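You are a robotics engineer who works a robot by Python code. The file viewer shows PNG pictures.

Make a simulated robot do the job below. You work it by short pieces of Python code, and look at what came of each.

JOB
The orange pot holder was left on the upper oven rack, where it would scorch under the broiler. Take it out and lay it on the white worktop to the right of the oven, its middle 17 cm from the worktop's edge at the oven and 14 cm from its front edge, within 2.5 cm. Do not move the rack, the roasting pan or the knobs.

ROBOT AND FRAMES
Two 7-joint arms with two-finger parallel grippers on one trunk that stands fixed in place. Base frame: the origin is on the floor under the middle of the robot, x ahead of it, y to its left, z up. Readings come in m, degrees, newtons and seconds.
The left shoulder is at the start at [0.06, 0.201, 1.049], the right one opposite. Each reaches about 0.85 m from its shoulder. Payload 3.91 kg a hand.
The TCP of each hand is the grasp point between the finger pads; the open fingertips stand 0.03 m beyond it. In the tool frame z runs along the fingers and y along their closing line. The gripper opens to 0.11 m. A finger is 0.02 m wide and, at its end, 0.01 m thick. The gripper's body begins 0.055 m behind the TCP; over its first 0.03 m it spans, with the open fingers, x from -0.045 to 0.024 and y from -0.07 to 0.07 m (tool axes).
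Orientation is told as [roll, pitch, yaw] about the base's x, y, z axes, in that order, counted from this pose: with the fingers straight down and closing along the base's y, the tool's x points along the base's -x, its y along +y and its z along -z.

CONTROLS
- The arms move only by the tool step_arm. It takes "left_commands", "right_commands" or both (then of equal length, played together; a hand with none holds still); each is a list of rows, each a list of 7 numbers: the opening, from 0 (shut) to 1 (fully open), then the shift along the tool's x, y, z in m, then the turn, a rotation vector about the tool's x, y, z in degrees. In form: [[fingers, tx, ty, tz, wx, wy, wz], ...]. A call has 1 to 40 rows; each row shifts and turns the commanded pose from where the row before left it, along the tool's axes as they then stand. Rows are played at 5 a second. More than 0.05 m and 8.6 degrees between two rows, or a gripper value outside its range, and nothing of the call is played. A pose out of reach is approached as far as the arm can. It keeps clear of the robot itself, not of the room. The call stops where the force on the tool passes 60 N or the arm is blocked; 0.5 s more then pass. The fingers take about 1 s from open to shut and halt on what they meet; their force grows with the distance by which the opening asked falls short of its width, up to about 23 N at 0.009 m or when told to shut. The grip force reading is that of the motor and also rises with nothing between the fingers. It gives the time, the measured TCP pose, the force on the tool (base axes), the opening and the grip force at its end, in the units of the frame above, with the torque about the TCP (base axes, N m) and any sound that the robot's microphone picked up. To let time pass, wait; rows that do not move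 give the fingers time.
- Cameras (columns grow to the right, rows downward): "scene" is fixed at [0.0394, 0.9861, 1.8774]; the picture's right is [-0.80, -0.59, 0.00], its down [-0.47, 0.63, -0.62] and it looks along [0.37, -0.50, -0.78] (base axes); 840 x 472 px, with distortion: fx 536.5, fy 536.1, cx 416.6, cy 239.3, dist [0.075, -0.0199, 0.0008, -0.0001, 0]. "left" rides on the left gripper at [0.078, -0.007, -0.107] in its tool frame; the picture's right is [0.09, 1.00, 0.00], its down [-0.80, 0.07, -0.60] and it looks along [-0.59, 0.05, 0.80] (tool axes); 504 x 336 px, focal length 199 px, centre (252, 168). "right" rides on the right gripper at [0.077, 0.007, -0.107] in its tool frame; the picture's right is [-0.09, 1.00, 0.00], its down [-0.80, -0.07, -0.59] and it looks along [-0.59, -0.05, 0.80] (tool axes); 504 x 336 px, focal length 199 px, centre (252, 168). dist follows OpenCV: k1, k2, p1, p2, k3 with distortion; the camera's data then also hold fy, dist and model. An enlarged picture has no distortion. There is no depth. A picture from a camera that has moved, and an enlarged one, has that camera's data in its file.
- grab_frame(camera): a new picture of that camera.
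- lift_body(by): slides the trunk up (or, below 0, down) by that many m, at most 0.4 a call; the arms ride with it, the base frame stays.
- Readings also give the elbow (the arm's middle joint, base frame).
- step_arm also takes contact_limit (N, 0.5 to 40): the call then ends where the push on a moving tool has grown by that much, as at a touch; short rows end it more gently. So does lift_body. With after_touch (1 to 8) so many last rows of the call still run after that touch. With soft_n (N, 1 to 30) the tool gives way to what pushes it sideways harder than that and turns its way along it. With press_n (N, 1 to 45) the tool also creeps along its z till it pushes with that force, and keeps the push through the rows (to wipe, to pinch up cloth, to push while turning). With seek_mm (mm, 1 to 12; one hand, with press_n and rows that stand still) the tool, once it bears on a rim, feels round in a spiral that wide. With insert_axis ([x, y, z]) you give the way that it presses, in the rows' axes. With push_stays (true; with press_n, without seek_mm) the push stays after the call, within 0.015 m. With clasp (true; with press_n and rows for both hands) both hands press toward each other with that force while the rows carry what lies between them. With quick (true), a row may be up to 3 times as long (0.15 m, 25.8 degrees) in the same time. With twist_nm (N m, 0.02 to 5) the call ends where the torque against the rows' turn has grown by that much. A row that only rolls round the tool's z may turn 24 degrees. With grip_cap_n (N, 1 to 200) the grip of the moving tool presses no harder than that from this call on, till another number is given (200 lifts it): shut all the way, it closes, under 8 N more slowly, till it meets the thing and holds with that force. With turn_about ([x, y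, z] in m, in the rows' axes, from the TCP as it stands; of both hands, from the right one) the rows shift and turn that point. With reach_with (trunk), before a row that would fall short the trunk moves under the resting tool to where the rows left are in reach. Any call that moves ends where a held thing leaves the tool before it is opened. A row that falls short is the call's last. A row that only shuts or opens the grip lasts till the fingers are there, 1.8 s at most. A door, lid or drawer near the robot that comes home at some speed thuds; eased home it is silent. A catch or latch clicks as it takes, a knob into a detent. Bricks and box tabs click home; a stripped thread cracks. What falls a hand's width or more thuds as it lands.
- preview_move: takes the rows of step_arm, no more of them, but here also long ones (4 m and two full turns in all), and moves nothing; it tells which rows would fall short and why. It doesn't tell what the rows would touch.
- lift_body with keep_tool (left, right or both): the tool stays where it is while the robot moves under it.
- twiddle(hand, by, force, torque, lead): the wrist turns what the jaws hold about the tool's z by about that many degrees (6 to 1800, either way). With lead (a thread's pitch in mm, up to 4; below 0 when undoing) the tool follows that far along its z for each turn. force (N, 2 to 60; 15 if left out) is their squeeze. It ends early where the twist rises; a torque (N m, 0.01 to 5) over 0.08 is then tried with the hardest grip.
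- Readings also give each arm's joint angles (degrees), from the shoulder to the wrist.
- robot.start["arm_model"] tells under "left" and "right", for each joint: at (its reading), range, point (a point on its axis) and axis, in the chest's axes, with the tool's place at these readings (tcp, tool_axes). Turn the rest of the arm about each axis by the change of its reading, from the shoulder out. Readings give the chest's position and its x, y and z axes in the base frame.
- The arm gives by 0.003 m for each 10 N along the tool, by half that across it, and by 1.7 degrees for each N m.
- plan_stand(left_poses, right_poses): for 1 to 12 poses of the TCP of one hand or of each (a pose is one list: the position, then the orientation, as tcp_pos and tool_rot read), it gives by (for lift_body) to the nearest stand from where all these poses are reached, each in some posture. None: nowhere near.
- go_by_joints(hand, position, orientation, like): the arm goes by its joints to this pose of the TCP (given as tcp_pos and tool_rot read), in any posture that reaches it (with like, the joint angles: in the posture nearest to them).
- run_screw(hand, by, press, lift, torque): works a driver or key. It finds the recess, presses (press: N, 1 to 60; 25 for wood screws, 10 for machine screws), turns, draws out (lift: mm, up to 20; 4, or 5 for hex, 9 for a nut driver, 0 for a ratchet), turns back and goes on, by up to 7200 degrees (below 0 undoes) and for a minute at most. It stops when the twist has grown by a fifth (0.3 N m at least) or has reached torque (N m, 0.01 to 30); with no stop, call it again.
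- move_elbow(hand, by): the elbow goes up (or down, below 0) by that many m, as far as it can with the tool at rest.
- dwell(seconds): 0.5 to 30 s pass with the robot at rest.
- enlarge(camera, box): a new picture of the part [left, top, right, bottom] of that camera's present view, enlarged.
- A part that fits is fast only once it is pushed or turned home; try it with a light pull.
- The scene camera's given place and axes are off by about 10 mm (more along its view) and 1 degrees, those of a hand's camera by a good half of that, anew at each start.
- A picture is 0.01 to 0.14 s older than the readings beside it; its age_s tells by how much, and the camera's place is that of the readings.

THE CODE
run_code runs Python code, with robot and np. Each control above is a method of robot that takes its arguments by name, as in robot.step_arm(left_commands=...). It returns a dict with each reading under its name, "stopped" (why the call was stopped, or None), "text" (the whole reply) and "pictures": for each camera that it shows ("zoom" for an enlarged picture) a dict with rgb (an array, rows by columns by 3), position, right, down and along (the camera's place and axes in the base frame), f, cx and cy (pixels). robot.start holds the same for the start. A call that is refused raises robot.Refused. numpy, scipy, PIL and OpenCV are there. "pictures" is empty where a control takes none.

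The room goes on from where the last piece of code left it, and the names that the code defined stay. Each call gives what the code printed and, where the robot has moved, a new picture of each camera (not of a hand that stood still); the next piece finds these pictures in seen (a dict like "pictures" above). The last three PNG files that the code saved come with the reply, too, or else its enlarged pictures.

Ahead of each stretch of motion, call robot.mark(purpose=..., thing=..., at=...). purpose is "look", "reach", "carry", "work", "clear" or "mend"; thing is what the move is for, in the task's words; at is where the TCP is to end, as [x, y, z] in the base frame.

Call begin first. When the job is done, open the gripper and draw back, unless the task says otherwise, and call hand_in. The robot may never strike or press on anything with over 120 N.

Request:
begin()

```text
The code runs in /workdir/runs/start0.
t: 0.0
left_tcp_pos: [0.4272, 0.2857, 1.1396]
left_tool_rot: [0.0, 0.2, 0.0]
left_force: [0.9, -0.6, 0.2]
left_ft_torque: [0.0, 0.01, 0.01]
left_grip_width: 0.1096
left_grasp_force: 0.0
left_joint angles: [-3.5, 9.4, 0.1, 85.4, -20.1, 86.7, 5.0]
left_elbow: [0.1158, 0.3116, 1.3649]
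right_tcp_pos: [0.4416, -0.0566, 1.1171]
right_tool_rot: [0.0, 0.2, -0.1]
right_force: [0.0, 0.6, 0.0]
right_ft_torque: [0.03, -0.01, 0.04]
right_grip_width: 0.1098
right_grasp_force: 0.0
right_joint angles: [-25.1, 26.1, 8.8, 82.0, -20.6, 84.1, 37.7]
right_elbow: [0.1959, -0.2455, 1.357]
trunk travel left (down, up): [-0.493, 0.097]
chest position: [0.0015, -0.0001, 1.0488]
chest axes: [[1.0, -0.0002, -0.0016], [0.0002, 1.0, -0.0005], [0.0016, 0.0005, 1.0]]
at 0 s; pictures: scene, right, left
```

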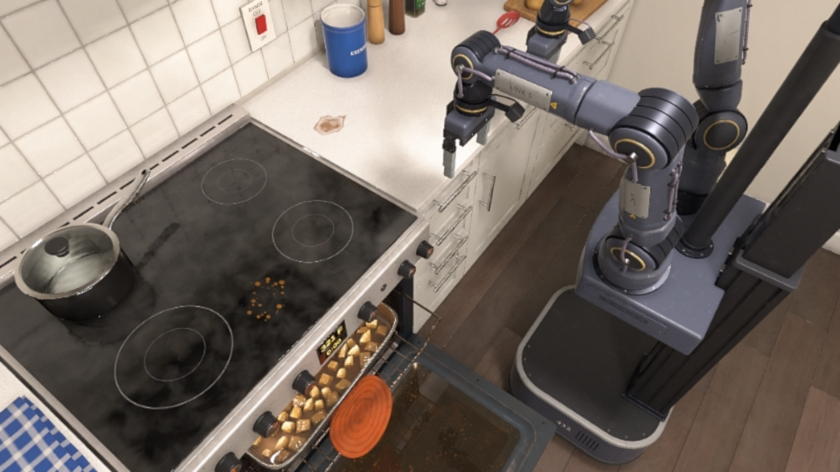

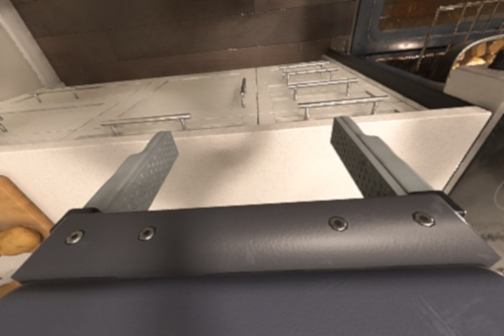

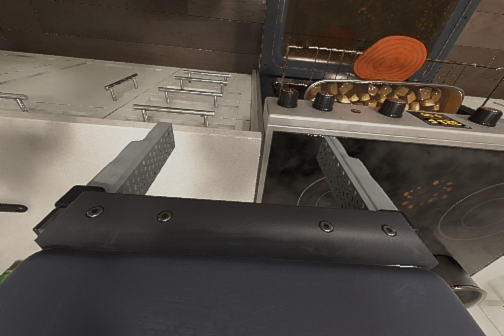

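```python
import numpy as np, cv2
from PIL import Image
S=robot.start
print(S.keys())
for k,p in S['pictures'].items():
    print(k,{a:(b if a!='rgb' else b.shape) for a,b in p.items()})
print(S['arm_model'])
z1=robot.enlarge(camera='scene',box=[280,300,480,472])['pictures']['zoom']
z2=robot.enlarge(camera='left',box=[330,15,470,115])['pictures']['zoom']
z3=robot.enlarge(camera='left',box=[230,0,504,190])['pictures']['zoom']
for i,z in enumerate([z1,z2,z3]):
    print({a:(b if a!='rgb' else b.shape) for a,b in z.items()})
    Image.fromarray(z['rgb']).save(f'z{i}.png')
```

```text
dict_keys(['stopped', 'text', 't', 'left_tcp_pos', 'left_tool_rot', 'left_force', 'left_ft_torque', 'left_grip_width', 'left_grasp_force', 'left_joint angles', 'left_elbow', 'right_tcp_pos', 'right_tool_rot', 'right_force', 'right_ft_torque', 'right_grip_width', 'right_grasp_force', 'right_joint angles', 'right_elbow', 'trunk travel left (down, up)', 'chest position', 'chest axes', 'pictures', 'arm_model'])
scene {'position': array([0.0394, 0.9861, 1.8774]), 'right': array([-0.8038, -0.5949,  0.    ]), 'down': array([-0.4654,  0.6288, -0.6229]), 'along': array([ 0.3705, -0.5007, -0.7823]), 'f': 536.5, 'cx': 416.6, 'cy': 239.3, 'fy': 536.1, 'dist': array([ 0.075 , -0.0199,  0.0008, -0.0001,  0.    ]), 'model': 'radial', 'age_s': 0.098, 'rgb': (472, 840, 3)}
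right {'position': array([ 0.3645, -0.0495,  1.2235]), 'right': array([8.790e-02, 9.961e-01, 5.000e-04]), 'down': array([ 0.8021, -0.0711,  0.593 ]), 'along': array([ 0.5907, -0.0518, -0.8052]), 'f': 199.2, 'cx': 252.0, 'cy': 168.0, 'age_s': 0.089, 'rgb': (336, 504, 3)}
left {'position': array([0.3504, 0.2782, 1.2469]), 'right': array([-8.780e-02,  9.962e-01,  5.000e-04]), 'down': array([0.8016, 0.0704, 0.5938]), 'along': array([ 0.5915,  0.0525, -0.8047]), 'f': 199.2, 'cx': 252.0, 'cy': 168.0, 'age_s': 0.083, 'rgb': (336, 504, 3)}
{'left': {'at': [-3.54, 9.43, 0.06, 85.38, -20.06, 86.67, 5.02], 'range': [[-129.0, 129.0], [-84.0, 118.0], [-147.0, 147.0], [2.0, 152.0], [-164.0, 164.0], [-115.0, 115.0], [-172.0, 172.0]], 'point': [[0.0585, 0.1458, -0.1508], [0.0583, 0.2009, 0.0004], [0.0747, 0.2342, 0.0948], [0.113, 0.3118, 0.315], [0.2124, 0.3031, 0.3094], [0.4234, 0.2845, 0.2976], [0.4235, 0.2845, 0.2276]], 'axis': [[-0.0015, 0.3424, 0.9396], [0.0624, 0.9377, -0.3417], [-0.1621, -0.3283, -0.9306], [0.0635, 0.9376, -0.3418], [-0.9946, 0.0876, 0.0557], [0.0878, 0.9961, 0.0007], [-0.0024, -0.0005, 1.0]], 'slides': [False, False, False, False, False, False, False], 'tcp': [0.4238, 0.2846, 0.0926], 'tool_axes': [[-1.0, 0.0003, -0.0024], [0.0003, 1.0, 0.0005], [0.0024, 0.0005, -1.0]]}, 'right': {'at': [-25.09, 26.07, 8.84, 82.01, -20.62, 84.07, 37.73], 'range': [[-129.0, 129.0], [-84.0, 118.0], [-147.0, 147.0], [2.0, 152.0], [-164.0, 164.0], [-115.0, 115.0], [-172.0, 172.0]], 'point': [[0.0585, -0.1467, -0.1509], [0.0583, -0.2019, 0.0002], [0.0985, -0.2155, 0.0923], [0.1923, -0.247, 0.3072], [0.2708, -0.1863, 0.2971], [0.4378, -0.0571, 0.2757], [0.4379, -0.0571, 0.2057]], 'axis': [[0.0015, 0.3434, -0.9392], [-0.4246, 0.8506, 0.3103], [0.3965, -0.1334, 0.9083], [-0.5447, 0.7622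, 0.3497], [0.7869, 0.6087, -0.1011], [-0.6119, 0.7909, -0.0006], [0.0021, 0.0009, -1.0]], 'slides': [False, False, False, False, False, False, False], 'tcp': [0.4382, -0.0569, 0.0707], 'tool_axes': [[-1.0, 0.0, -0.0021], [0.0, 1.0, 0.0009], [0.0021, 0.0009, -1.0]]}}
{'position': array([0.0394, 0.9861, 1.8774]), 'right': array([-0.8038, -0.5949,  0.    ]), 'down': array([-0.4654,  0.6288, -0.6229]), 'along': array([ 0.3705, -0.5007, -0.7823]), 'f': 1504.2, 'cx': 521.6, 'cy': -169.4, 'age_s': 0.098, 'rgb': (475, 840, 3)}
{'position': array([0.3504, 0.2782, 1.2469]), 'right': array([-8.780e-02,  9.962e-01,  5.000e-04]), 'down': array([0.8016, 0.0704, 0.5938]), 'along': array([ 0.5915,  0.0525, -0.8047]), 'f': 669.5, 'cx': -245.3, 'cy': 514.1, 'age_s': 0.083, 'rgb': (336, 504, 3)}
{'position': array([0.3504, 0.2782, 1.2469]), 'right': array([-8.780e-02,  9.962e-01,  5.000e-04]), 'down': array([0.8016, 0.0704, 0.5938]), 'along': array([ 0.5915,  0.0525, -0.8047]), 'f': 352.4, 'cx': 58.4, 'cy': 297.1, 'age_s': 0.083, 'rgb': (336, 504, 3)}
at 0 s; pictures: z0.png, z1.png, z2.png
```

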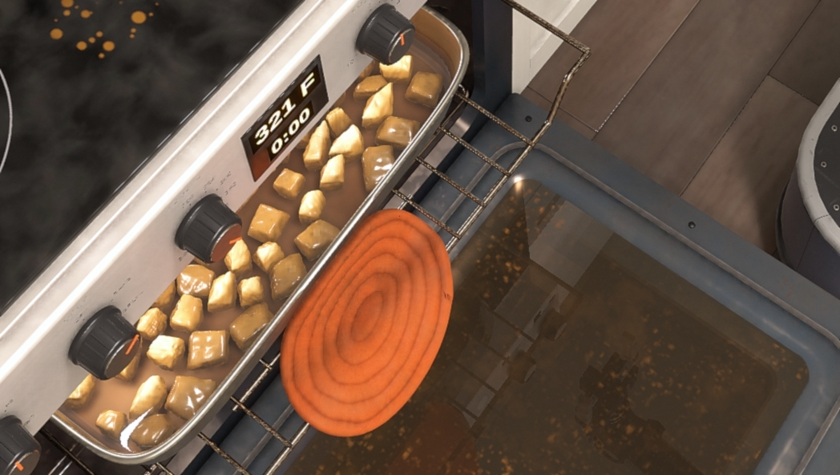

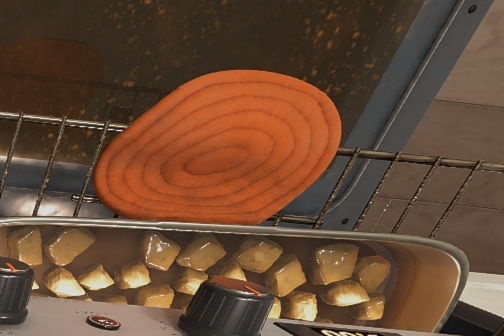

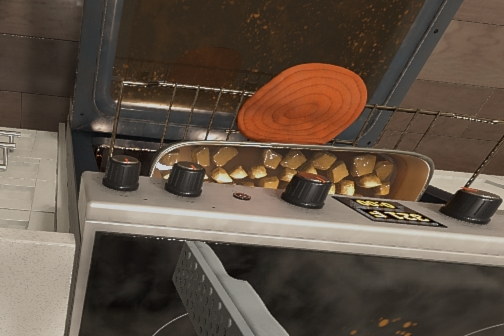

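```python
def ray(p,u,v):
    if 'dist' in p:
        K=np.array([[p['f'],0,p['cx']],[0,p['fy'],p['cy']],[0,0,1]])
        x,y=cv2.undistortPoints(np.array([[[u,v]]],float),K,np.array(p['dist']))[0,0]
    else:
        x=(u-p['cx'])/p['f'];y=(v-p['cy'])/p['f']
    d=p['along']+x*p['right']+y*p['down']
    return np.array(p['position']),d/np.linalg.norm(d)
def tri(*obs):
    A=np.zeros((3,3));b=np.zeros(3);rs=[]
    for p,u,v in obs:
        o,d=ray(p,u,v);M=np.eye(3)-np.outer(d,d);A+=M;b+=M@o;rs.append((o,M))
    X=np.linalg.solve(A,b)
    return X.round(4),[round(float(np.linalg.norm(M@(X-o))),4) for o,M in rs]
def onz(p,u,v,z):
    o,d=ray(p,u,v);return (o+d*(z-o[2])/d[2]).round(4)
def proj(p,X):
    d=np.array(X)-p['position'];c=np.array([d@p['right'],d@p['down'],d@p['along']])
    if 'dist' in p:
        K=np.array([[p['f'],0,p['cx']],[0,p['fy'],p['cy']],[0,0,1]])
        return cv2.projectPoints(c[None],np.zeros(3),np.zeros(3),K,np.array(p['dist']))[0].ravel()
    return np.array([p['cx']+p['f']*c[0]/c[2],p['cy']+p['f']*c[1]/c[2]])
def save(p,n,s=1):
    im=Image.fromarray(p['rgb'])
    if s!=1: im=im.resize((im.width*s,im.height*s),Image.LANCZOS)
    im.save(n)
P0=S['pictures']
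za=robot.enlarge(camera='scene',box=[340,140,560,340])['pictures']['zoom']
zb=robot.enlarge(camera='left',box=[160,30,340,150])['pictures']['zoom']
zc=robot.enlarge(camera='right',box=[280,0,504,150])['pictures']['zoom']
save(za,'za.png',2);save(zb,'zb.png',2);save(zc,'zc.png',2)
```

```text
at 0 s; pictures: za.png, zb.png, zc.png
```

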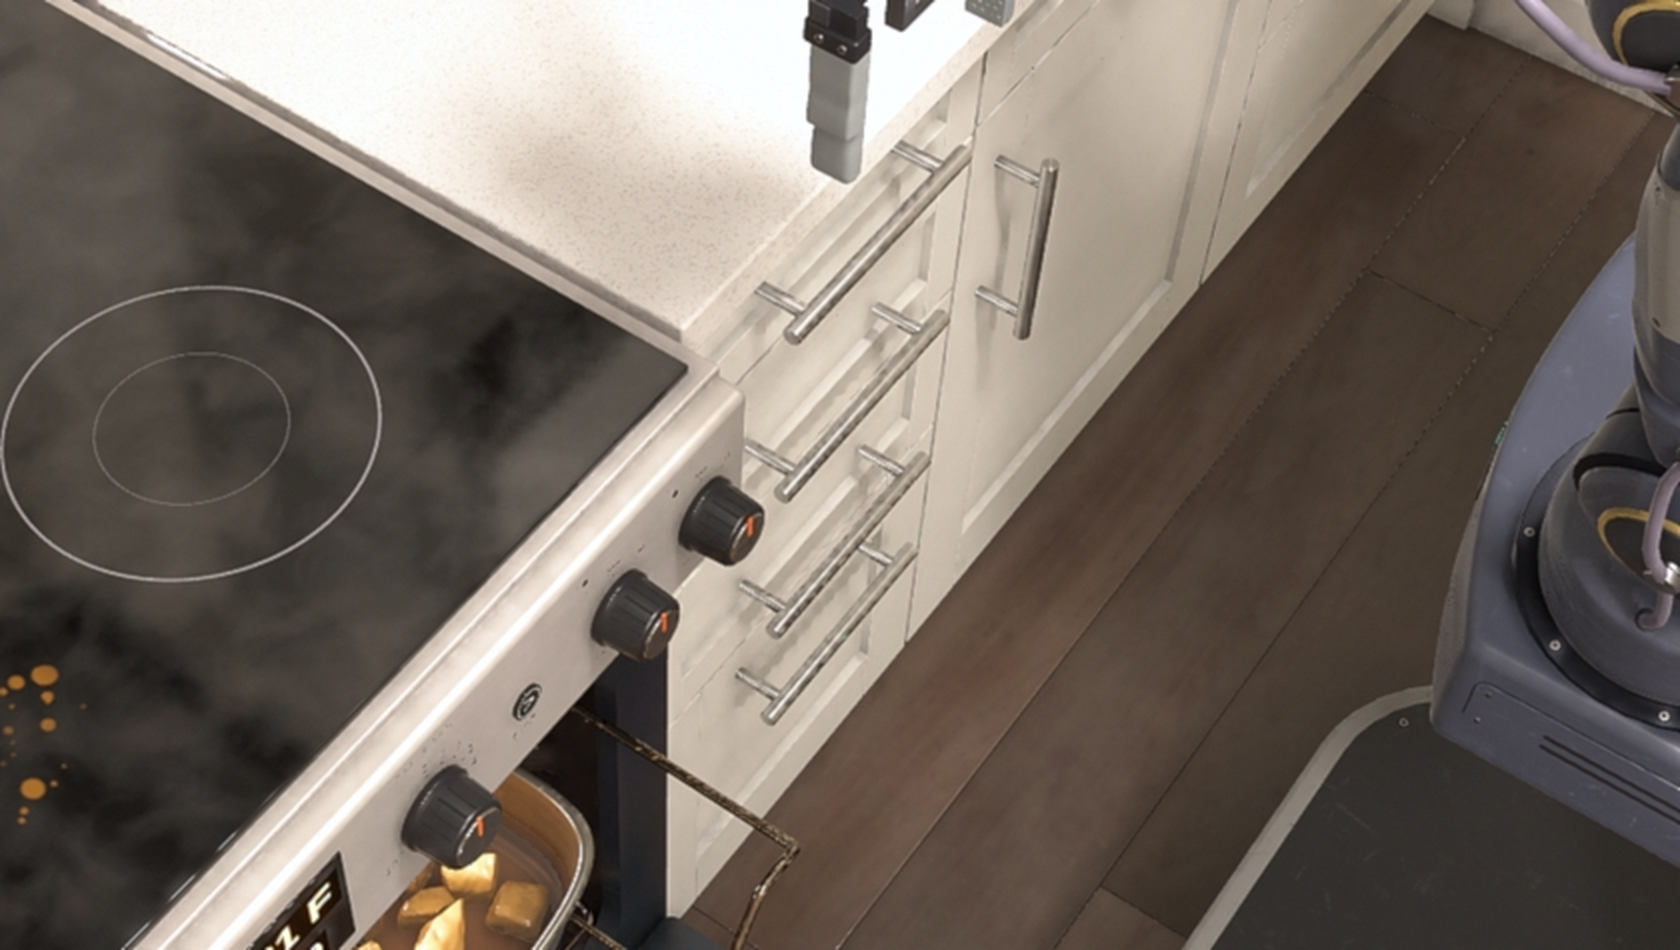

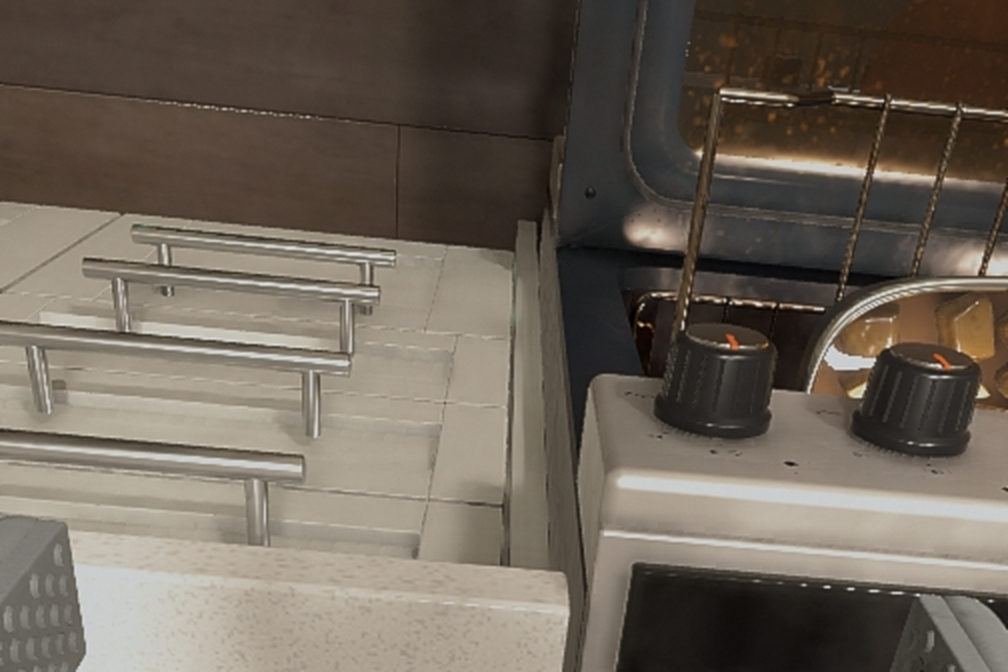

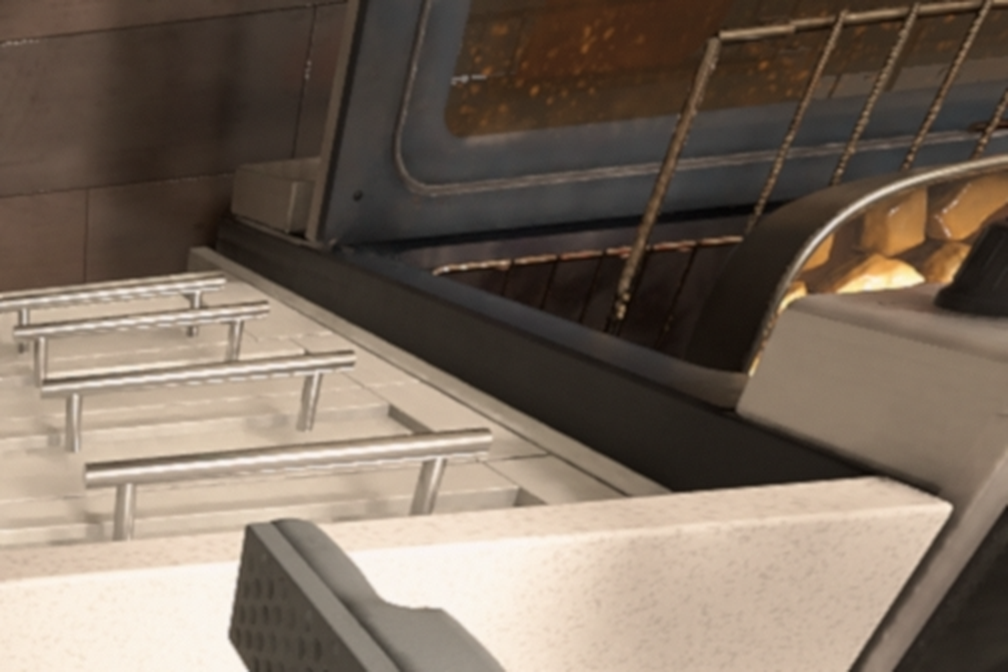

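```python
from scipy.optimize import least_squares
from scipy.spatial.transform import Rotation as Rot
h=lambda z,u,v:(z,u/2,v/2)
L={
'corner':[('s',*h(za,681,331)),('l',*h(zb,568,610)),('r',*h(zc,951,505))],
'rackc':[('s',*h(za,797,848)),('l',*h(zb,720,93)),('r',*h(zc,714,38))],
'h1':[('s',*h(za,792,338)),('l',*h(zb,303,466)),('r',*h(zc,490,439))],
'h2':[('s',*h(za,783,495)),('l',*h(zb,350,362)),('r',*h(zc,354,360))],
'h3':[('s',*h(za,775,632)),('l',*h(zb,379,294)),('r',*h(zc,268,309))],
'h4':[('s',*h(za,769,719)),('l',*h(zb,395,258)),('r',*h(zc,224,283))],
'h1f':[('s',*h(za,965,150)),('r',*h(zc,86,476))],
'h2f':[('s',*h(za,942,314)),('r',*h(zc,42,388))],
'h3f':[('s',*h(za,924,456)),('l',*h(zb,84,267)),('r',*h(zc,14,332))],
'h4f':[('s',*h(za,910,548)),('l',*h(zb,132,234))],
'screw':[('s',z1,528,119),('l',*h(zb,590,192)),('r',*h(zc,358,196))],
'glass':[('s',*h(za,687,368)),('l',*h(zb,633,563))],
'floor':[('s',*h(za,1103,886)),('l',*h(zb,399,125)),('r',*h(zc,87,189))],
'button':[('s',*h(za,527,702)),('l',z2,103,322)],
'phc':[('s',z1,368,317),('l',z2,216,165)],
}
for k,o in L.items(): print(k,tri(*[x[1:] for x in o]))
def corr(p,c):
    q=dict(p);R=Rot.from_rotvec(c[3:]).as_matrix()
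    q['position']=np.array(p['position'])+c[:3]
    for a in('right','down','along'): q[a]=R@p[a]
    return q
names=list(L)
def res(x):
    C={'s':x[:6],'l':x[6:12],'r':x[12:18]};X=x[18:].reshape(-1,3);r=[]
    for k,Xi in zip(names,X):
        for c,p,u,v in L[k]:
            r+=list((proj(corr(p,C[c]),Xi)-[u,v])/p['f']/0.0012)
    r+=list(C['s'][:3]/.01)+list(C['s'][3:]/np.radians(.8))
    for c in'lr': r+=list(C[c][:3]/.005)+list(C[c][3:]/np.radians(.5))
    r.append(X[names.index('floor')][2]/.003)
    return np.array(r)
x0=np.r_[np.zeros(18),np.concatenate([tri(*[x[1:] for x in L[k]])[0] for k in names])]
sol=least_squares(res,x0);x=sol.x
print(sol.cost)
C={'s':x[:6],'l':x[6:12],'r':x[12:18]}
for c in C: print(c,C[c][:3].round(4),np.degrees(C[c][3:]).round(2))
for k,Xi in zip(names,x[18:].reshape(-1,3)): print(k,Xi.round(4))
zd=robot.enlarge(camera='scene',box=[300,360,440,472])['pictures']['zoom']
ze=robot.enlarge(camera='left',box=[345,25,435,85])['pictures']['zoom']
zf=robot.enlarge(camera='scene',box=[220,0,560,230])['pictures']['zoom']
save(zd,'zd.png',2);save(ze,'ze.png',2);save(zf,'zf.png',2)
```

```text
corner (array([0.5233, 0.3116, 0.9281]), [0.0171, 0.0043, 0.013])
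rackc (array([0.3946, 0.3755, 0.6522]), [0.0168, 0.0008, 0.0171])
h1 (array([0.5223, 0.2099, 0.8302]), [0.0184, 0.0047, 0.0138])
h2 (array([0.5218, 0.2103, 0.6926]), [0.0189, 0.0044, 0.0155])
h3 (array([0.5215, 0.2107, 0.5549]), [0.0191, 0.0035, 0.0172])
h4 (array([0.5215, 0.2115, 0.4565]), [0.0194, 0.0032, 0.0183])
h1f (array([0.5252, 0.0327, 0.8338]), [0.0168, 0.0168])
h2f (array([0.524 , 0.0344, 0.6958]), [0.0184, 0.0184])
h3f (array([0.5215, 0.0385, 0.5569]), [0.0206, 0.0058, 0.0188])
h4f (array([0.5226, 0.0573, 0.4906]), [0.0102, 0.0102])
screw (array([0.4844, 0.3425, 0.3652]), [0.0204, 0.0014, 0.0199])
glass (array([0.5121, 0.3294, 0.9301]), [0.0113, 0.0113])
floor (array([0.4081, 0.1483, 0.3335]), [0.0901, 0.0754, 0.045])
button (array([0.4836, 0.4958, 0.8671]), [0.0097, 0.0097])
phc (array([0.4212, 0.6807, 0.6123]), [0.0066, 0.0066])
2658.2268456401266
s [-0.0707 -0.0505  0.0477] [ 4.35 -1.68 -0.51]
l [ 0.0138  0.0115 -0.0166] [-1.81  1.6  -0.86]
r [ 0.0039  0.0011 -0.0008] [-2.65  0.47 -2.03]
corner [0.5317 0.3083 0.8904]
rackc [0.3947 0.3761 0.5822]
h1 [0.5285 0.2009 0.784 ]
h2 [0.5287 0.1976 0.6255]
h3 [0.5287 0.1941 0.4631]
h4 [0.5292 0.1922 0.3435]
h1f [0.528  0.0148 0.7782]
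h2f [0.53   0.0107 0.6051]
h3f [0.526  0.0032 0.4581]
h4f [ 0.5417 -0.0224  0.2836]
screw [0.4902 0.3359 0.2352]
glass [0.501  0.3263 0.916 ]
floor [0.4638 0.1247 0.002 ]
button [0.4813 0.4937 0.8336]
phc [0.4224 0.7007 0.5288]
at 0 s; pictures: zd.png, ze.png, zf.png
```

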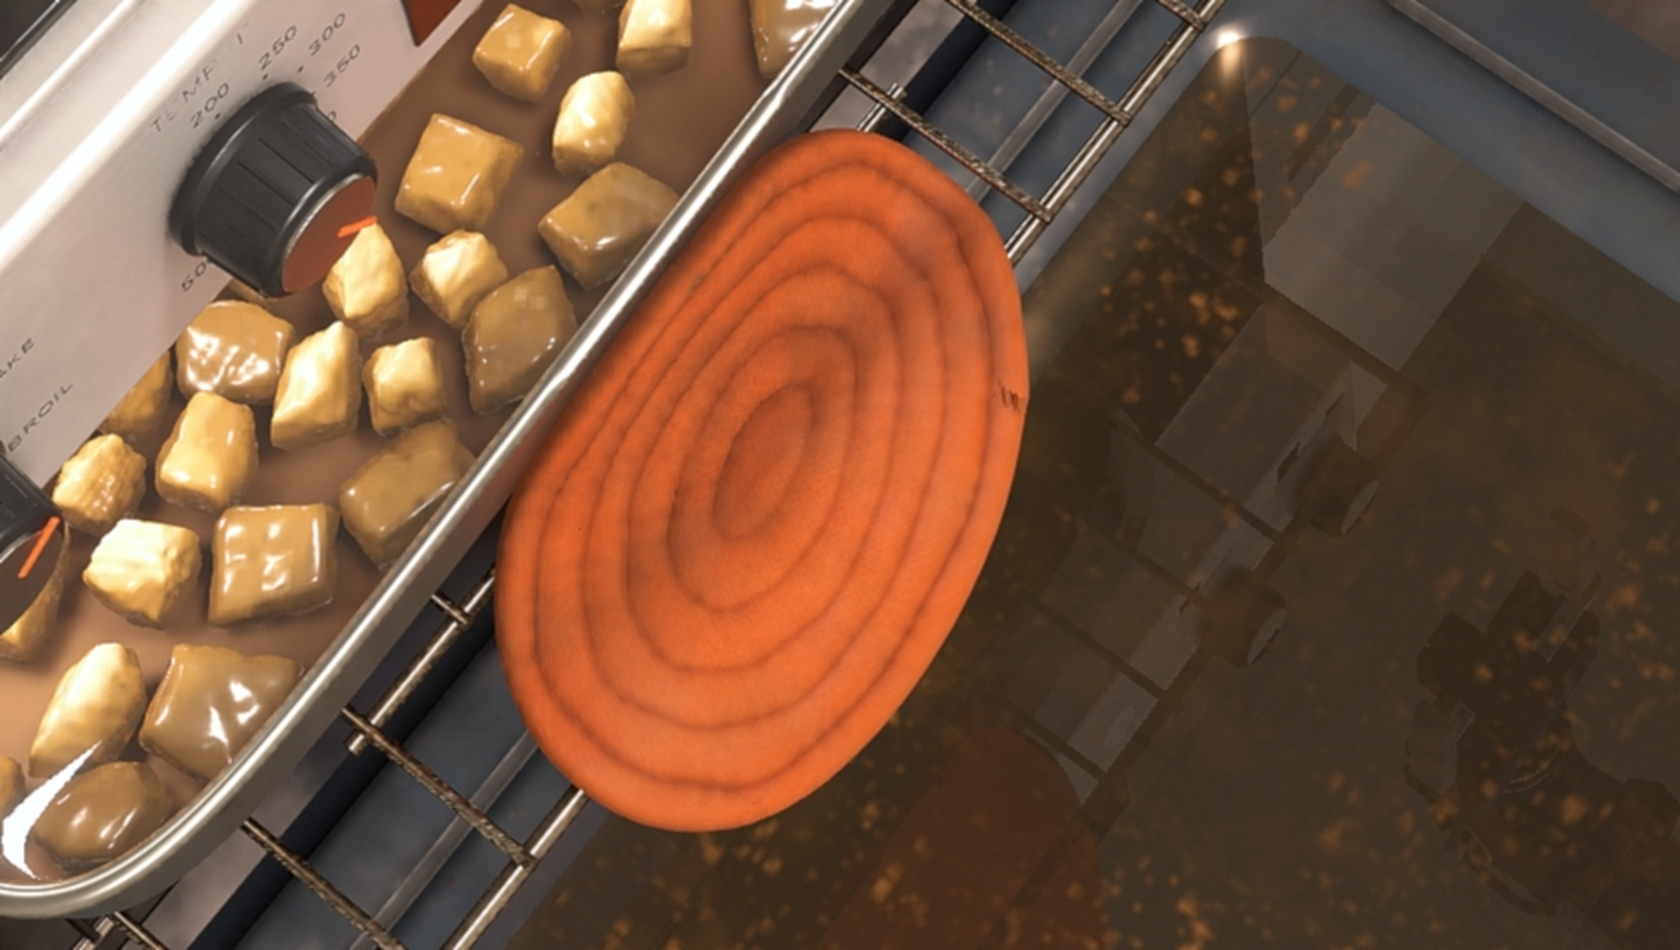

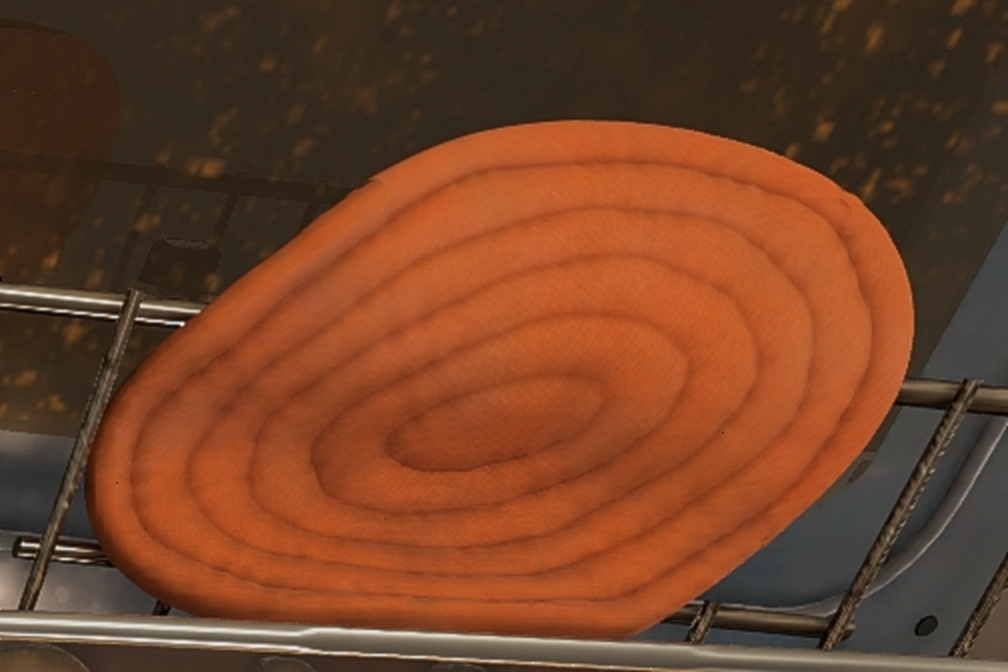

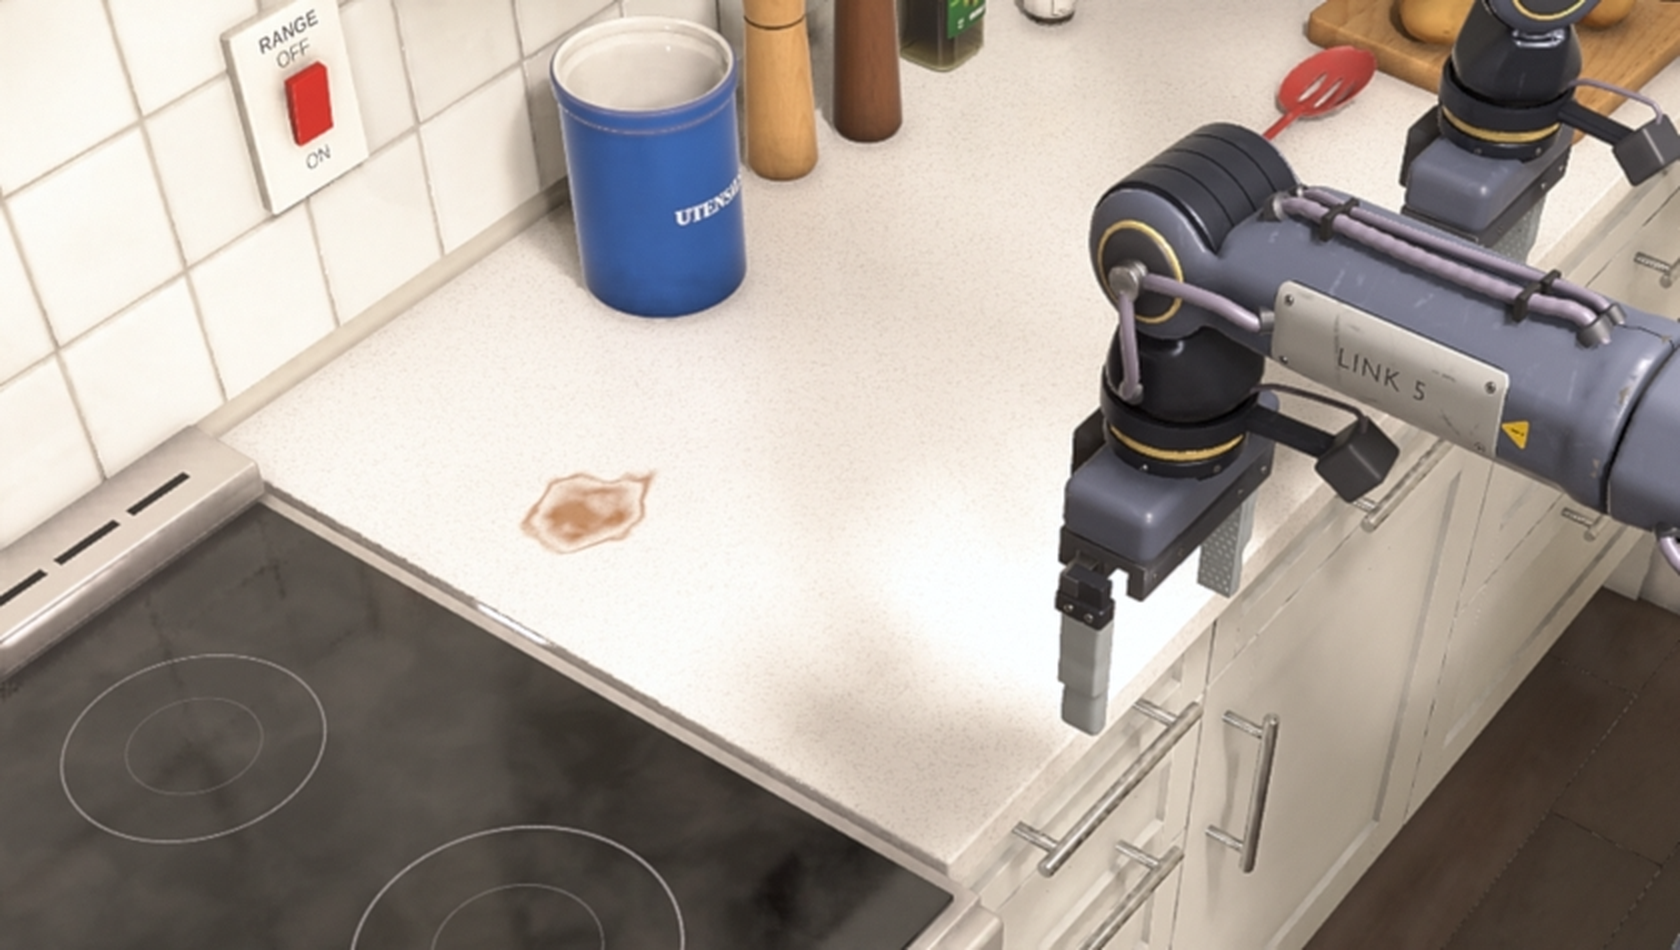

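```python
L['floor']=[('l',*h(zb,399,125)),('r',*h(zc,87,189))]
L['rod1']=[('s',*h(zd,900,90)),('l',*h(ze,20,547))]
L['rod2']=[('s',*h(zd,355,748)),('l',*h(ze,850,630))]
L['j1']=[('s',*h(zd,1050,217)),('l',*h(ze,134,292))]
L['j2']=[('s',*h(zd,533,864)),('l',*h(ze,973,382))]
L['phc']=[('s',*h(zd,765,462)),('l',*h(ze,497,423))]
L['stitch']=[('s',*h(zd,1010,397)),('l',*h(ze,368,184))]
names=list(L)
def Rof(rpy):
    return Rot.from_euler('xyz',rpy,degrees=True).as_matrix()@np.diag([-1,1,-1.])
R0=Rof(S['left_tool_rot']);p0=np.array(S['left_tcp_pos'])
known=[('s',*h(za,829,175),p0+R0@[0,0.0548+0.01,0.03])]
print(proj(za,known[0][-1])*2, proj(zf,p0+R0@[0,-0.0548,0.03])*2)
known.append(('s',*h(zf,1213,590),p0+R0@[0,-0.0548,0.03]))
def res(x):
    C={'s':x[:6],'l':x[6:12],'r':x[12:18]};X=x[18:].reshape(-1,3);r=[]
    for k,Xi in zip(names,X):
        for c,p,u,v in L[k]:
            r+=list((proj(corr(p,C[c]),Xi)-[u,v])/p['f']/0.0012)
    for c,p,u,v,Xi in known: r+=list((proj(corr(p,C[c]),Xi)-[u,v])/p['f']/0.003)
    r+=list(C['s'][:3]/.01)+list(C['s'][3:]/np.radians(.8))
    for c in'lr': r+=list(C[c][:3]/.005)+list(C[c][3:]/np.radians(.5))
    D=dict(zip(names,X))
    r+=list((D['h1']-D['h4'])[:2]/.002)
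    r.append((D['h1']-D['h1f'])[2]/.002);r.append((D['j1']-D['j2'])[2]/.002)
    return np.array(r)
x0=np.r_[np.zeros(18),np.concatenate([tri(*[x[1:] for x in L[k]])[0] for k in names])]
sol=least_squares(res,x0,loss='soft_l1');x=sol.x
print(sol.cost,np.abs(sol.fun).max())
C={'s':x[:6],'l':x[6:12],'r':x[12:18]}
for c in C: print(c,C[c][:3].round(4),np.degrees(C[c][3:]).round(2))
for k,Xi in zip(names,x[18:].reshape(-1,3)): print(k,Xi.round(4))
print(sol.fun.round(1))
```

```text
[842.23073304 226.70561877] [1223.50535406  634.19808265]
12.539145260055243 2.7719486103407776
s [-0.0035  0.0083 -0.0025] [ 0.28  0.77 -0.23]
l [0.0013 0.0058 0.0011] [-0.35  0.27  0.12]
r [ 0.0086  0.0011 -0.0066] [-0.16 -0.48 -0.24]
corner [0.5261 0.3159 0.9128]
rackc [0.3944 0.3827 0.6252]
h1 [0.5247 0.2116 0.8122]
h2 [0.525  0.2122 0.6677]
h3 [0.5248 0.2122 0.5245]
h4 [0.5248 0.2125 0.4222]
h1f [0.5257 0.0325 0.8119]
h2f [0.525  0.0333 0.6668]
h3f [0.5249 0.034  0.5233]
h4f [0.5276 0.032  0.4144]
screw [0.4862 0.3472 0.3284]
glass [0.507  0.3349 0.9138]
floor [0.4912 0.1779 0.0128]
button [0.477  0.5045 0.8518]
phc [0.4107 0.6916 0.5901]
rod1 [0.452  0.5807 0.5844]
rod2 [0.4513 0.8167 0.5859]
j1 [0.3907 0.5861 0.5879]
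j2 [0.3906 0.8111 0.5883]
stitch [0.3629 0.6339 0.5897]
[-0.3 -0.4  0.1 -0.7  0.   0.4 -0.4  0.3 -0.3 -1.   0.2  0.7  0.2 -0.6
  0.4  0.9 -0.2 -0.9 -0.5  0.2 -0.3  0.9 -0.  -0.9 -0.6 -0.2 -0.1  0.2
 -0.  -0.4 -0.5 -0.4 -0.1  0.1 -0.1 -0.3  0.2 -0.   0.   0.1  0.7  0.4
  0.   0.2  0.2  0.2 -0.  -1.1  0.2  1.3  0.1  0.   0.   0.   0.2 -0.2
  0.2  0.2 -0.1 -0.1  0.4  0.4 -0.   0.2  0.  -0.2  0.   0.1 -0.1 -0.
 -0.  -0.  -0.1 -0.1 -0.  -0.1 -0.2 -0.1 -0.  -0.1 -0.5 -0.3 -0.  -0.2
  0.2 -0.1  0.1  0.1  0.2  0.3 -0.1  0.1  2.8  0.4  0.1  0.4 -0.5  0.3
 -0.7  0.3 -0.4  0.8 -0.3  0.3  1.  -0.3  0.3  1.2  0.2 -0.7  0.5  0.2
  1.7  0.2 -1.3 -0.3 -1.  -0.5 -0.1 -0.4  0.1 -0.2]
at 0 s; pictures: none, as the robot has not moved
```

```python
def omask(rgb):
    hsv=cv2.cvtColor(rgb,cv2.COLOR_RGB2HSV)
    m=((hsv[...,0]<13)&(hsv[...,1]>130)&(hsv[...,2]>105)).astype(np.uint8)
    m=cv2.morphologyEx(m,cv2.MORPH_OPEN,np.ones((3,3),np.uint8))
    cs,_=cv2.findContours(m,cv2.RETR_EXTERNAL,cv2.CHAIN_APPROX_NONE)
    return max(cs,key=cv2.contourArea)[:,0]
import PIL.ImageDraw as ID
im=Image.new('RGB',(900,700),'white');d=ID.Draw(im)
mp=lambda X:((0.85-X[1])*3000,(0.53-X[0])*3000)
for yy in np.arange(0.56,0.85,0.02): d.line([mp([0.3,yy]),mp([.53,yy])],fill='#ddd');d.text(mp([.53,yy]),f'{yy:.2f}',fill='black')
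for xx in np.arange(0.3,0.53,0.02): d.line([mp([xx,.55]),mp([xx,.85])],fill='#ddd');d.text(mp([xx,.85]),f'{xx:.2f}',fill='black')
for z,c,col in((zd,'s','red'),(ze,'l','blue')):
    ct=omask(z['rgb']);q=corr(z,C[c])
    W=np.array([onz(q,u,v,0.594) for u,v in ct[::4]])
    d.line([mp(w) for w in W],fill=col)
    print(W.min(0),W.max(0),cv2.fitEllipse((W[:,:2]*1000).astype(np.float32)))
im.save('top.png')
sc=corr(P0['scene'],C['s']);lc=corr(P0['left'],C['l'])
print('door corner',onz(sc,556,425,0.33),onz(sc,530,470,0.33))
print('knobs',tri((corr(zd,C['s']),330/2,233/2),(corr(z2,C['l']),240,286)))
print('pan rim', [onz(corr(zd,C['s']),600/2,330/2,z) for z in(.63,.65,.67)],[onz(corr(ze,C['l']),500/2,643/2,z) for z in(.63,.65,.67)])
zfc=corr(zf,C['s'])
print('side edge',onz(zfc,270/2,482/2,.913),onz(zfc,947/2,867/2,.913),'front',onz(zfc,1215/2,597/2,.913))
zg=robot.enlarge(camera='scene',box=[380,180,840,472])['pictures']['zoom'];save(zg,'zg.png',2)
zh=robot.enlarge(camera='left',box=[252,0,504,168])['pictures']['zoom'];save(zh,'zh.png',2)
```

```text
[0.337  0.5963 0.594 ] [0.4679 0.7899 0.594 ] ((404.925048828125, 693.8543090820312), (127.42576599121094, 204.6652069091797), 14.708699226379395)
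[0.3445 0.5879 0.594 ] [0.4624 0.7884 0.594 ] ((405.50823974609375, 690.4583740234375), (119.79427337646484, 201.27908325195312), 6.118245601654053)
door corner [0.0208 0.3227 0.33  ] [0.0224 0.4736 0.33  ]
knobs (array([0.5126, 0.7273, 0.6539]), [0.015, 0.015])
pan rim [array([0.4591, 0.6996, 0.63  ]), array([0.4523, 0.7043, 0.65  ]), array([0.4455, 0.7091, 0.67  ])] [array([0.4562, 0.6929, 0.63  ]), array([0.4528, 0.6797, 0.65  ]), array([0.4494, 0.6664, 0.67  ])]
side edge [1.0782 0.3142 0.913 ] [0.524 0.318 0.913] front [0.5216 0.0362 0.913 ]
at 0 s; pictures: top.png, zg.png, zh.png
```

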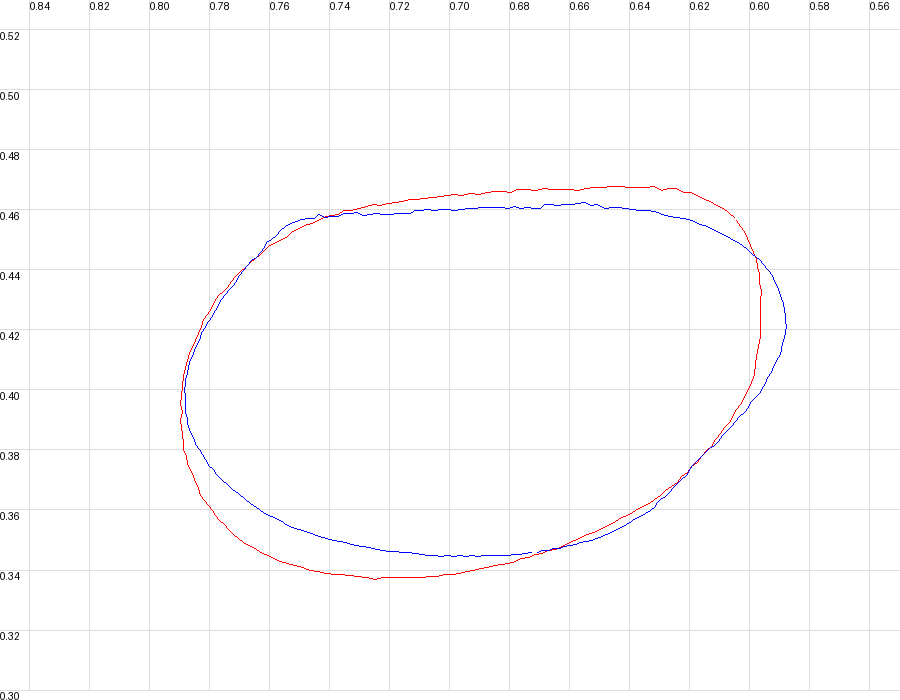

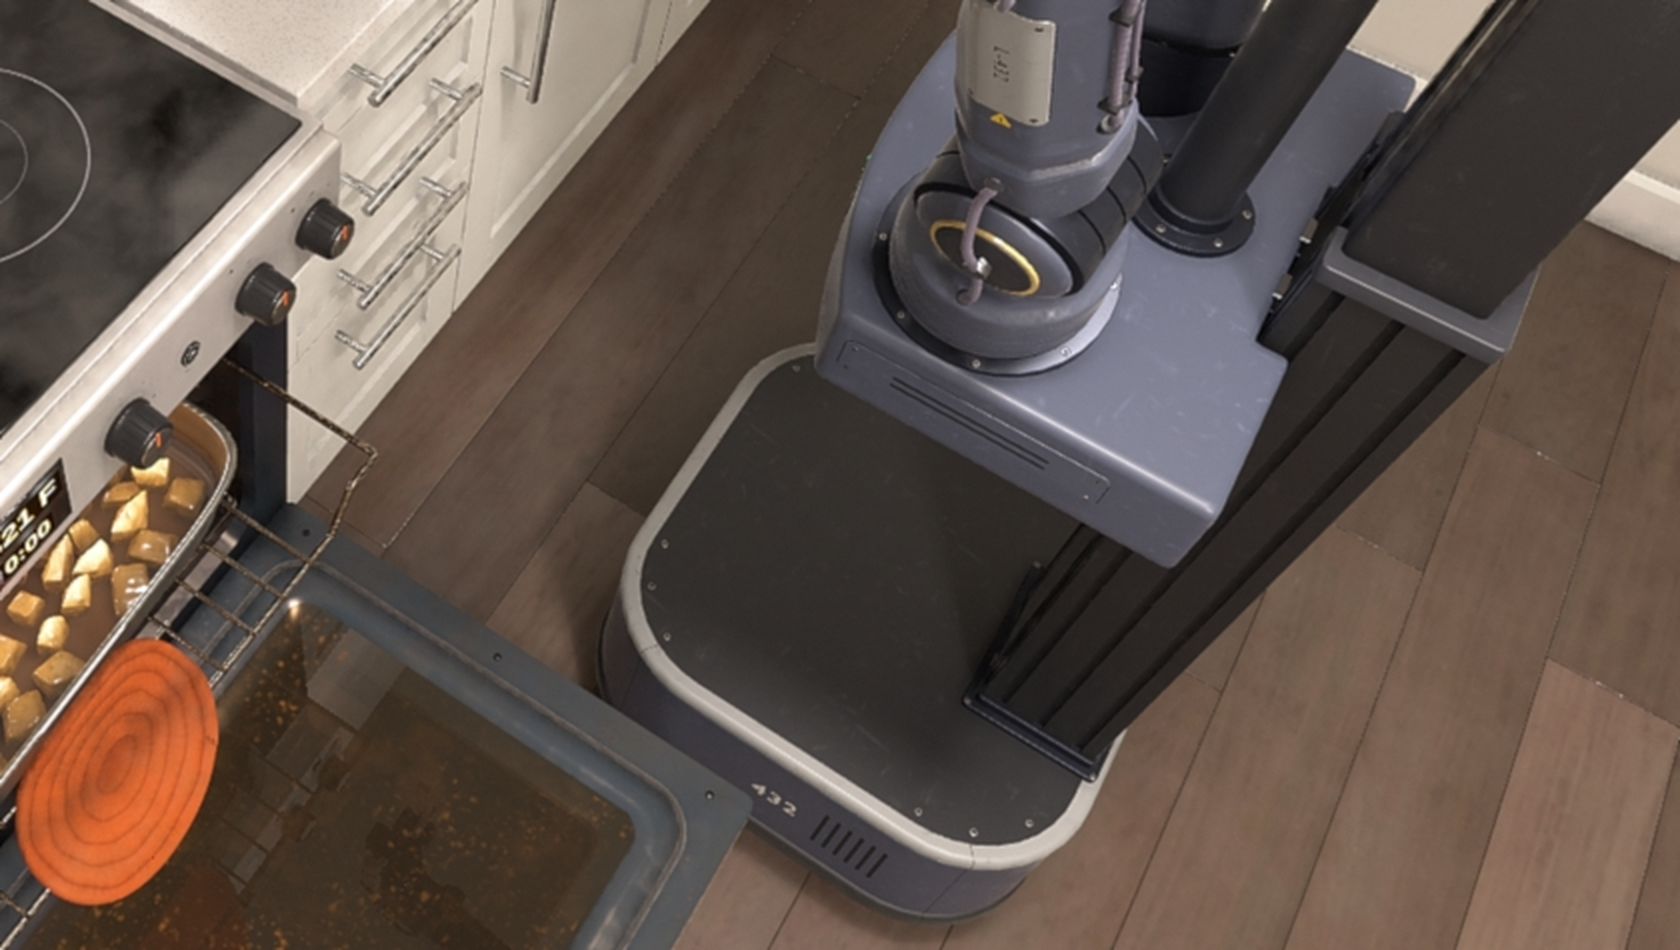

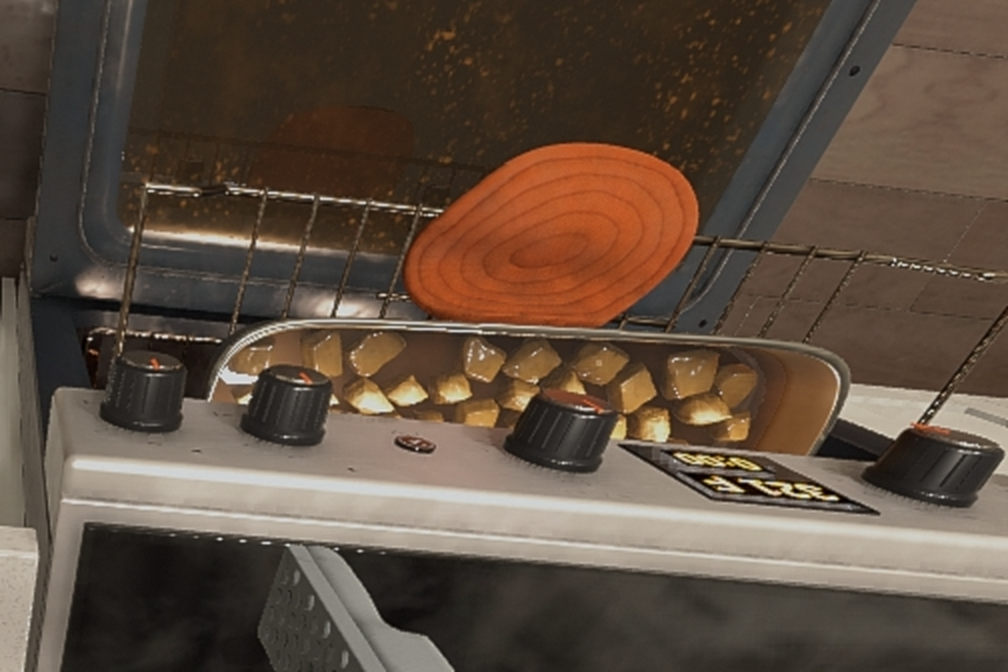

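```python
AM=S['arm_model']['left']
def fk(q,chest=np.array([0.0015,0,1.0488])):
    R=np.eye(3);t=np.zeros(3);pts=[]
    for i in range(7):
        p=np.array(AM['point'][i]);a=np.array(AM['axis'][i]);a=a/np.linalg.norm(a)
        pts.append(R@p+t+chest)
        Ri=Rot.from_rotvec(a*np.radians(q[i]-AM['at'][i])).as_matrix()
        t=t+R@(p-Ri@p);R=R@Ri
    return R@np.array(AM['tcp'])+t+chest,R@np.array(AM['tool_axes']).T,np.array(pts)
rng=np.array(AM['range'])
def ik(p,R,q0,dz=0,w=2e-4):
    ch=np.array([0.0015,0,1.0488+dz])
    def f(q):
        pp,RR,_=fk(q,ch)
        return np.r_[(pp-p)*10,Rot.from_matrix(RR@R.T).as_rotvec()*2,(q-q0)*w]
    s=least_squares(f,np.clip(q0,rng[:,0]+1,rng[:,1]-1),bounds=(rng[:,0],rng[:,1]))
    return s.x,np.linalg.norm(s.fun[:6])
def Rtool(yaw,pitch,up):
    y,p=np.radians([yaw,pitch])
    z=np.array([np.cos(y)*np.cos(p),np.sin(y)*np.cos(p),-np.sin(p)])
    xx=np.array([-np.sin(y),np.cos(y),0])*up
    return np.c_[xx,np.cross(z,xx),z]
def rpy(R): return Rot.from_matrix(R@np.diag([-1,1,-1.])).as_euler('xyz',degrees=True)
from scipy.spatial.transform import Slerp
for up in(1,-1):
  for dz in(0,-0.1,-0.2):
    q=np.array(AM['at']);print('up',up,'dz',dz)
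    wps=[(p0,R0),(np.array([.26,.65,.60]),Rtool(20,5,up)),(np.array([.345,.68,.585]),Rtool(20,5,up)),(np.array([.28,.65,.66]),Rtool(20,5,up)),(np.array([.33,.55,1.02]),Rtool(20,15,up)),(np.array([.6,.146,1.03]),Rtool(0,30,up)),(np.array([.6,.146,.945]),Rtool(0,40,up))]
    for (pa,Ra),(pb,Rb) in zip(wps,wps[1:]):
        sl=Slerp([0,1],Rot.from_matrix([Ra,Rb]));em=0
        for s in np.linspace(0,1,9)[1:]:
            q,e=ik(pa+(pb-pa)*s,sl(s).as_matrix(),q,dz);em=max(em,e)
        print('  ',q.round(0),round(em,3),'elbow',fk(q,np.array([0,0,1.0488+dz]))[2][3].round(2))
```

```text
up 1 dz 0
   [ 115.  106.   58.   56. -135.  -50.  -71.] 0.19 elbow [-0.08  0.45  0.86]
   [  99.  109.   61.   39. -133.  -49.  -67.] 0.0 elbow [0.01 0.46 0.84]
   [ 119.  101.   61.   70. -132.  -40.  -74.] 0.0 elbow [-0.1   0.45  0.89]
   [129.  16.  64. 126. -64. -43. -77.] 0.0 elbow [0.   0.38 1.33]
   [  22.   38.   45.  109.   54.  -45. -170.] 0.0 elbow [0.25 0.37 1.27]
   [  19.   45.   38.  107.   57.  -43. -172.] 0.0 elbow [0.28 0.36 1.25]
up 1 dz -0.1
   [ 129.  107.   78.   79. -164.  -30.  -53.] 0.324 elbow [-0.14  0.4   0.77]
   [ 113.  109.   83.   66. -163.  -28.  -54.] 0.0 elbow [-0.07  0.44  0.74]
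   [ 129.  100.   77.   88. -152.  -23.  -58.] 0.0 elbow [-0.15  0.43  0.81]
   [127. -14.  49. 121. -74. -59. -40.] 0.0 elbow [0.11 0.25 1.28]
   [109. -56.  90. 102. -87. -28.  26.] 0.0 elbow [0.15 0.01 1.22]
   [116. -61.  96. 102. -88. -30.  28.] 0.0 elbow [0.19 0.01 1.19]
up 1 dz -0.2
   [ 74.  59. -21.  94. -58. -94. -75.] 0.001 elbow [0.14 0.52 0.92]
   [ 68.  63. -17.  83. -52. -83. -72.] 0.0 elbow [0.17 0.51 0.9 ]
   [ 70.  49. -22. 100. -59. -90. -73.] 0.0 elbow [0.14 0.5  0.97]
   [  55.  -18.   -8.  111. -101.  -38.  -14.] 0.0 elbow [-0.    0.23  1.18]
   [ 105.  -49.   85.   89. -120.  -34.   54.] 0.0 elbow [0.13 0.05 1.14]
   [ 111.  -52.   91.   93. -119.  -35.   53.] 0.0 elbow [0.15 0.04 1.13]
up -1 dz 0
   [ 90.  92.   2.  56. 108.  80. -79.] 0.0 elbow [0.06 0.51 0.92]
   [ 82.  98.   4.  39. 110.  70. -72.] 0.0 elbow [0.11 0.49 0.89]
   [ 89.  81.   3.  70. 109.  79. -83.] 0.0 elbow [0.07 0.53 0.99]
   [ 80.   8.   9. 126. 116.  54. -69.] 0.0 elbow [0.07 0.36 1.35]
   [-55.  44. -58. 109. 164.  15. -58.] 0.002 elbow [0.19 0.1  1.34]
   [-44.  50. -48. 107. 161.  13. -56.] 0.0 elbow [0.24 0.11 1.32]
up -1 dz -0.1
   [ 82.  74. -11.  79. 118.  89. -80.] 0.0 elbow [0.1  0.53 0.92]
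   [ 75.  79.  -7.  66. 123.  78. -75.] 0.0 elbow [0.14 0.53 0.9 ]
   [ 79.  64. -11.  88. 119.  87. -80.] 0.0 elbow [0.12 0.53 0.98]
   [ 62.  -9.  -6. 121. 102.  45. -44.] 0.0 elbow [0.03 0.27 1.28]
   [119. -31. 121. 102. 159.  -4. -61.] 0.0 elbow [0.14 0.16 1.27]
   [129. -37. 130. 103. 164.  -4. -64.] 0.045 elbow [0.18 0.15 1.26]
up -1 dz -0.2
   [ 72.  60. -24.  94. 123.  95. -74.] 0.0 elbow [0.15 0.52 0.91]
   [ 66.  63. -20.  83. 129.  84. -71.] 0.0 elbow [0.18 0.51 0.9 ]
   [ 68.  50. -24. 100. 123.  92. -72.] 0.0 elbow [0.15 0.5  0.97]
   [ 52. -19. -10. 111.  78.  38. -13.] 0.0 elbow [-0.01  0.23  1.18]
   [105. -49.  85.  89.  59.  33.  55.] 0.0 elbow [0.12 0.05 1.14]
   [111. -51.  92.  93.  60.  35.  54.] 0.0 elbow [0.15 0.04 1.13]
at 0 s; pictures: none, as the robot has not moved
```

```python
def rows_from(p,R,poses):
    out=[]
    for g,pp,RR in poses:
        out.append([float(g)]+[float(v) for v in R.T@(np.array(pp)-p)]+[float(v) for v in np.degrees(Rot.from_matrix(R.T@RR).as_rotvec())])
        p,R=np.array(pp),RR
    return out
for up in(1,-1):
    wps=[(.6,[.27,.52,1.0],Rtool(20,40,up)),(.6,[.26,.65,.60],Rtool(20,5,up)),(.6,[.345,.68,.585],Rtool(20,5,up)),(0,[.28,.65,.66],Rtool(20,5,up)),(0,[.30,.55,1.02],Rtool(20,15,up)),(0,[.6,.146,1.05],Rtool(0,30,up)),(0,[.6,.146,.945],Rtool(0,40,up))]
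    print(up,robot.preview_move(left_commands=rows_from(p0,R0,wps))['text'])
    print(robot.plan_stand(left_poses=[list(map(float,np.r_[p,rpy(R)])) for g,p,R in wps])['text'])
```

```text
1 left hand would fall short: row 2, 3, 4 (row 2: joint 2, 3 at its end (1 is at the shoulder); short by 0.06 m and 5.0 degrees; another posture of the arm reaches the last pose; with reach_with the robot looks for a place from which the rows are in reach)
by: -0.2
-1 every row is in reach
by: -0.2
at 0 s; pictures: scene
```

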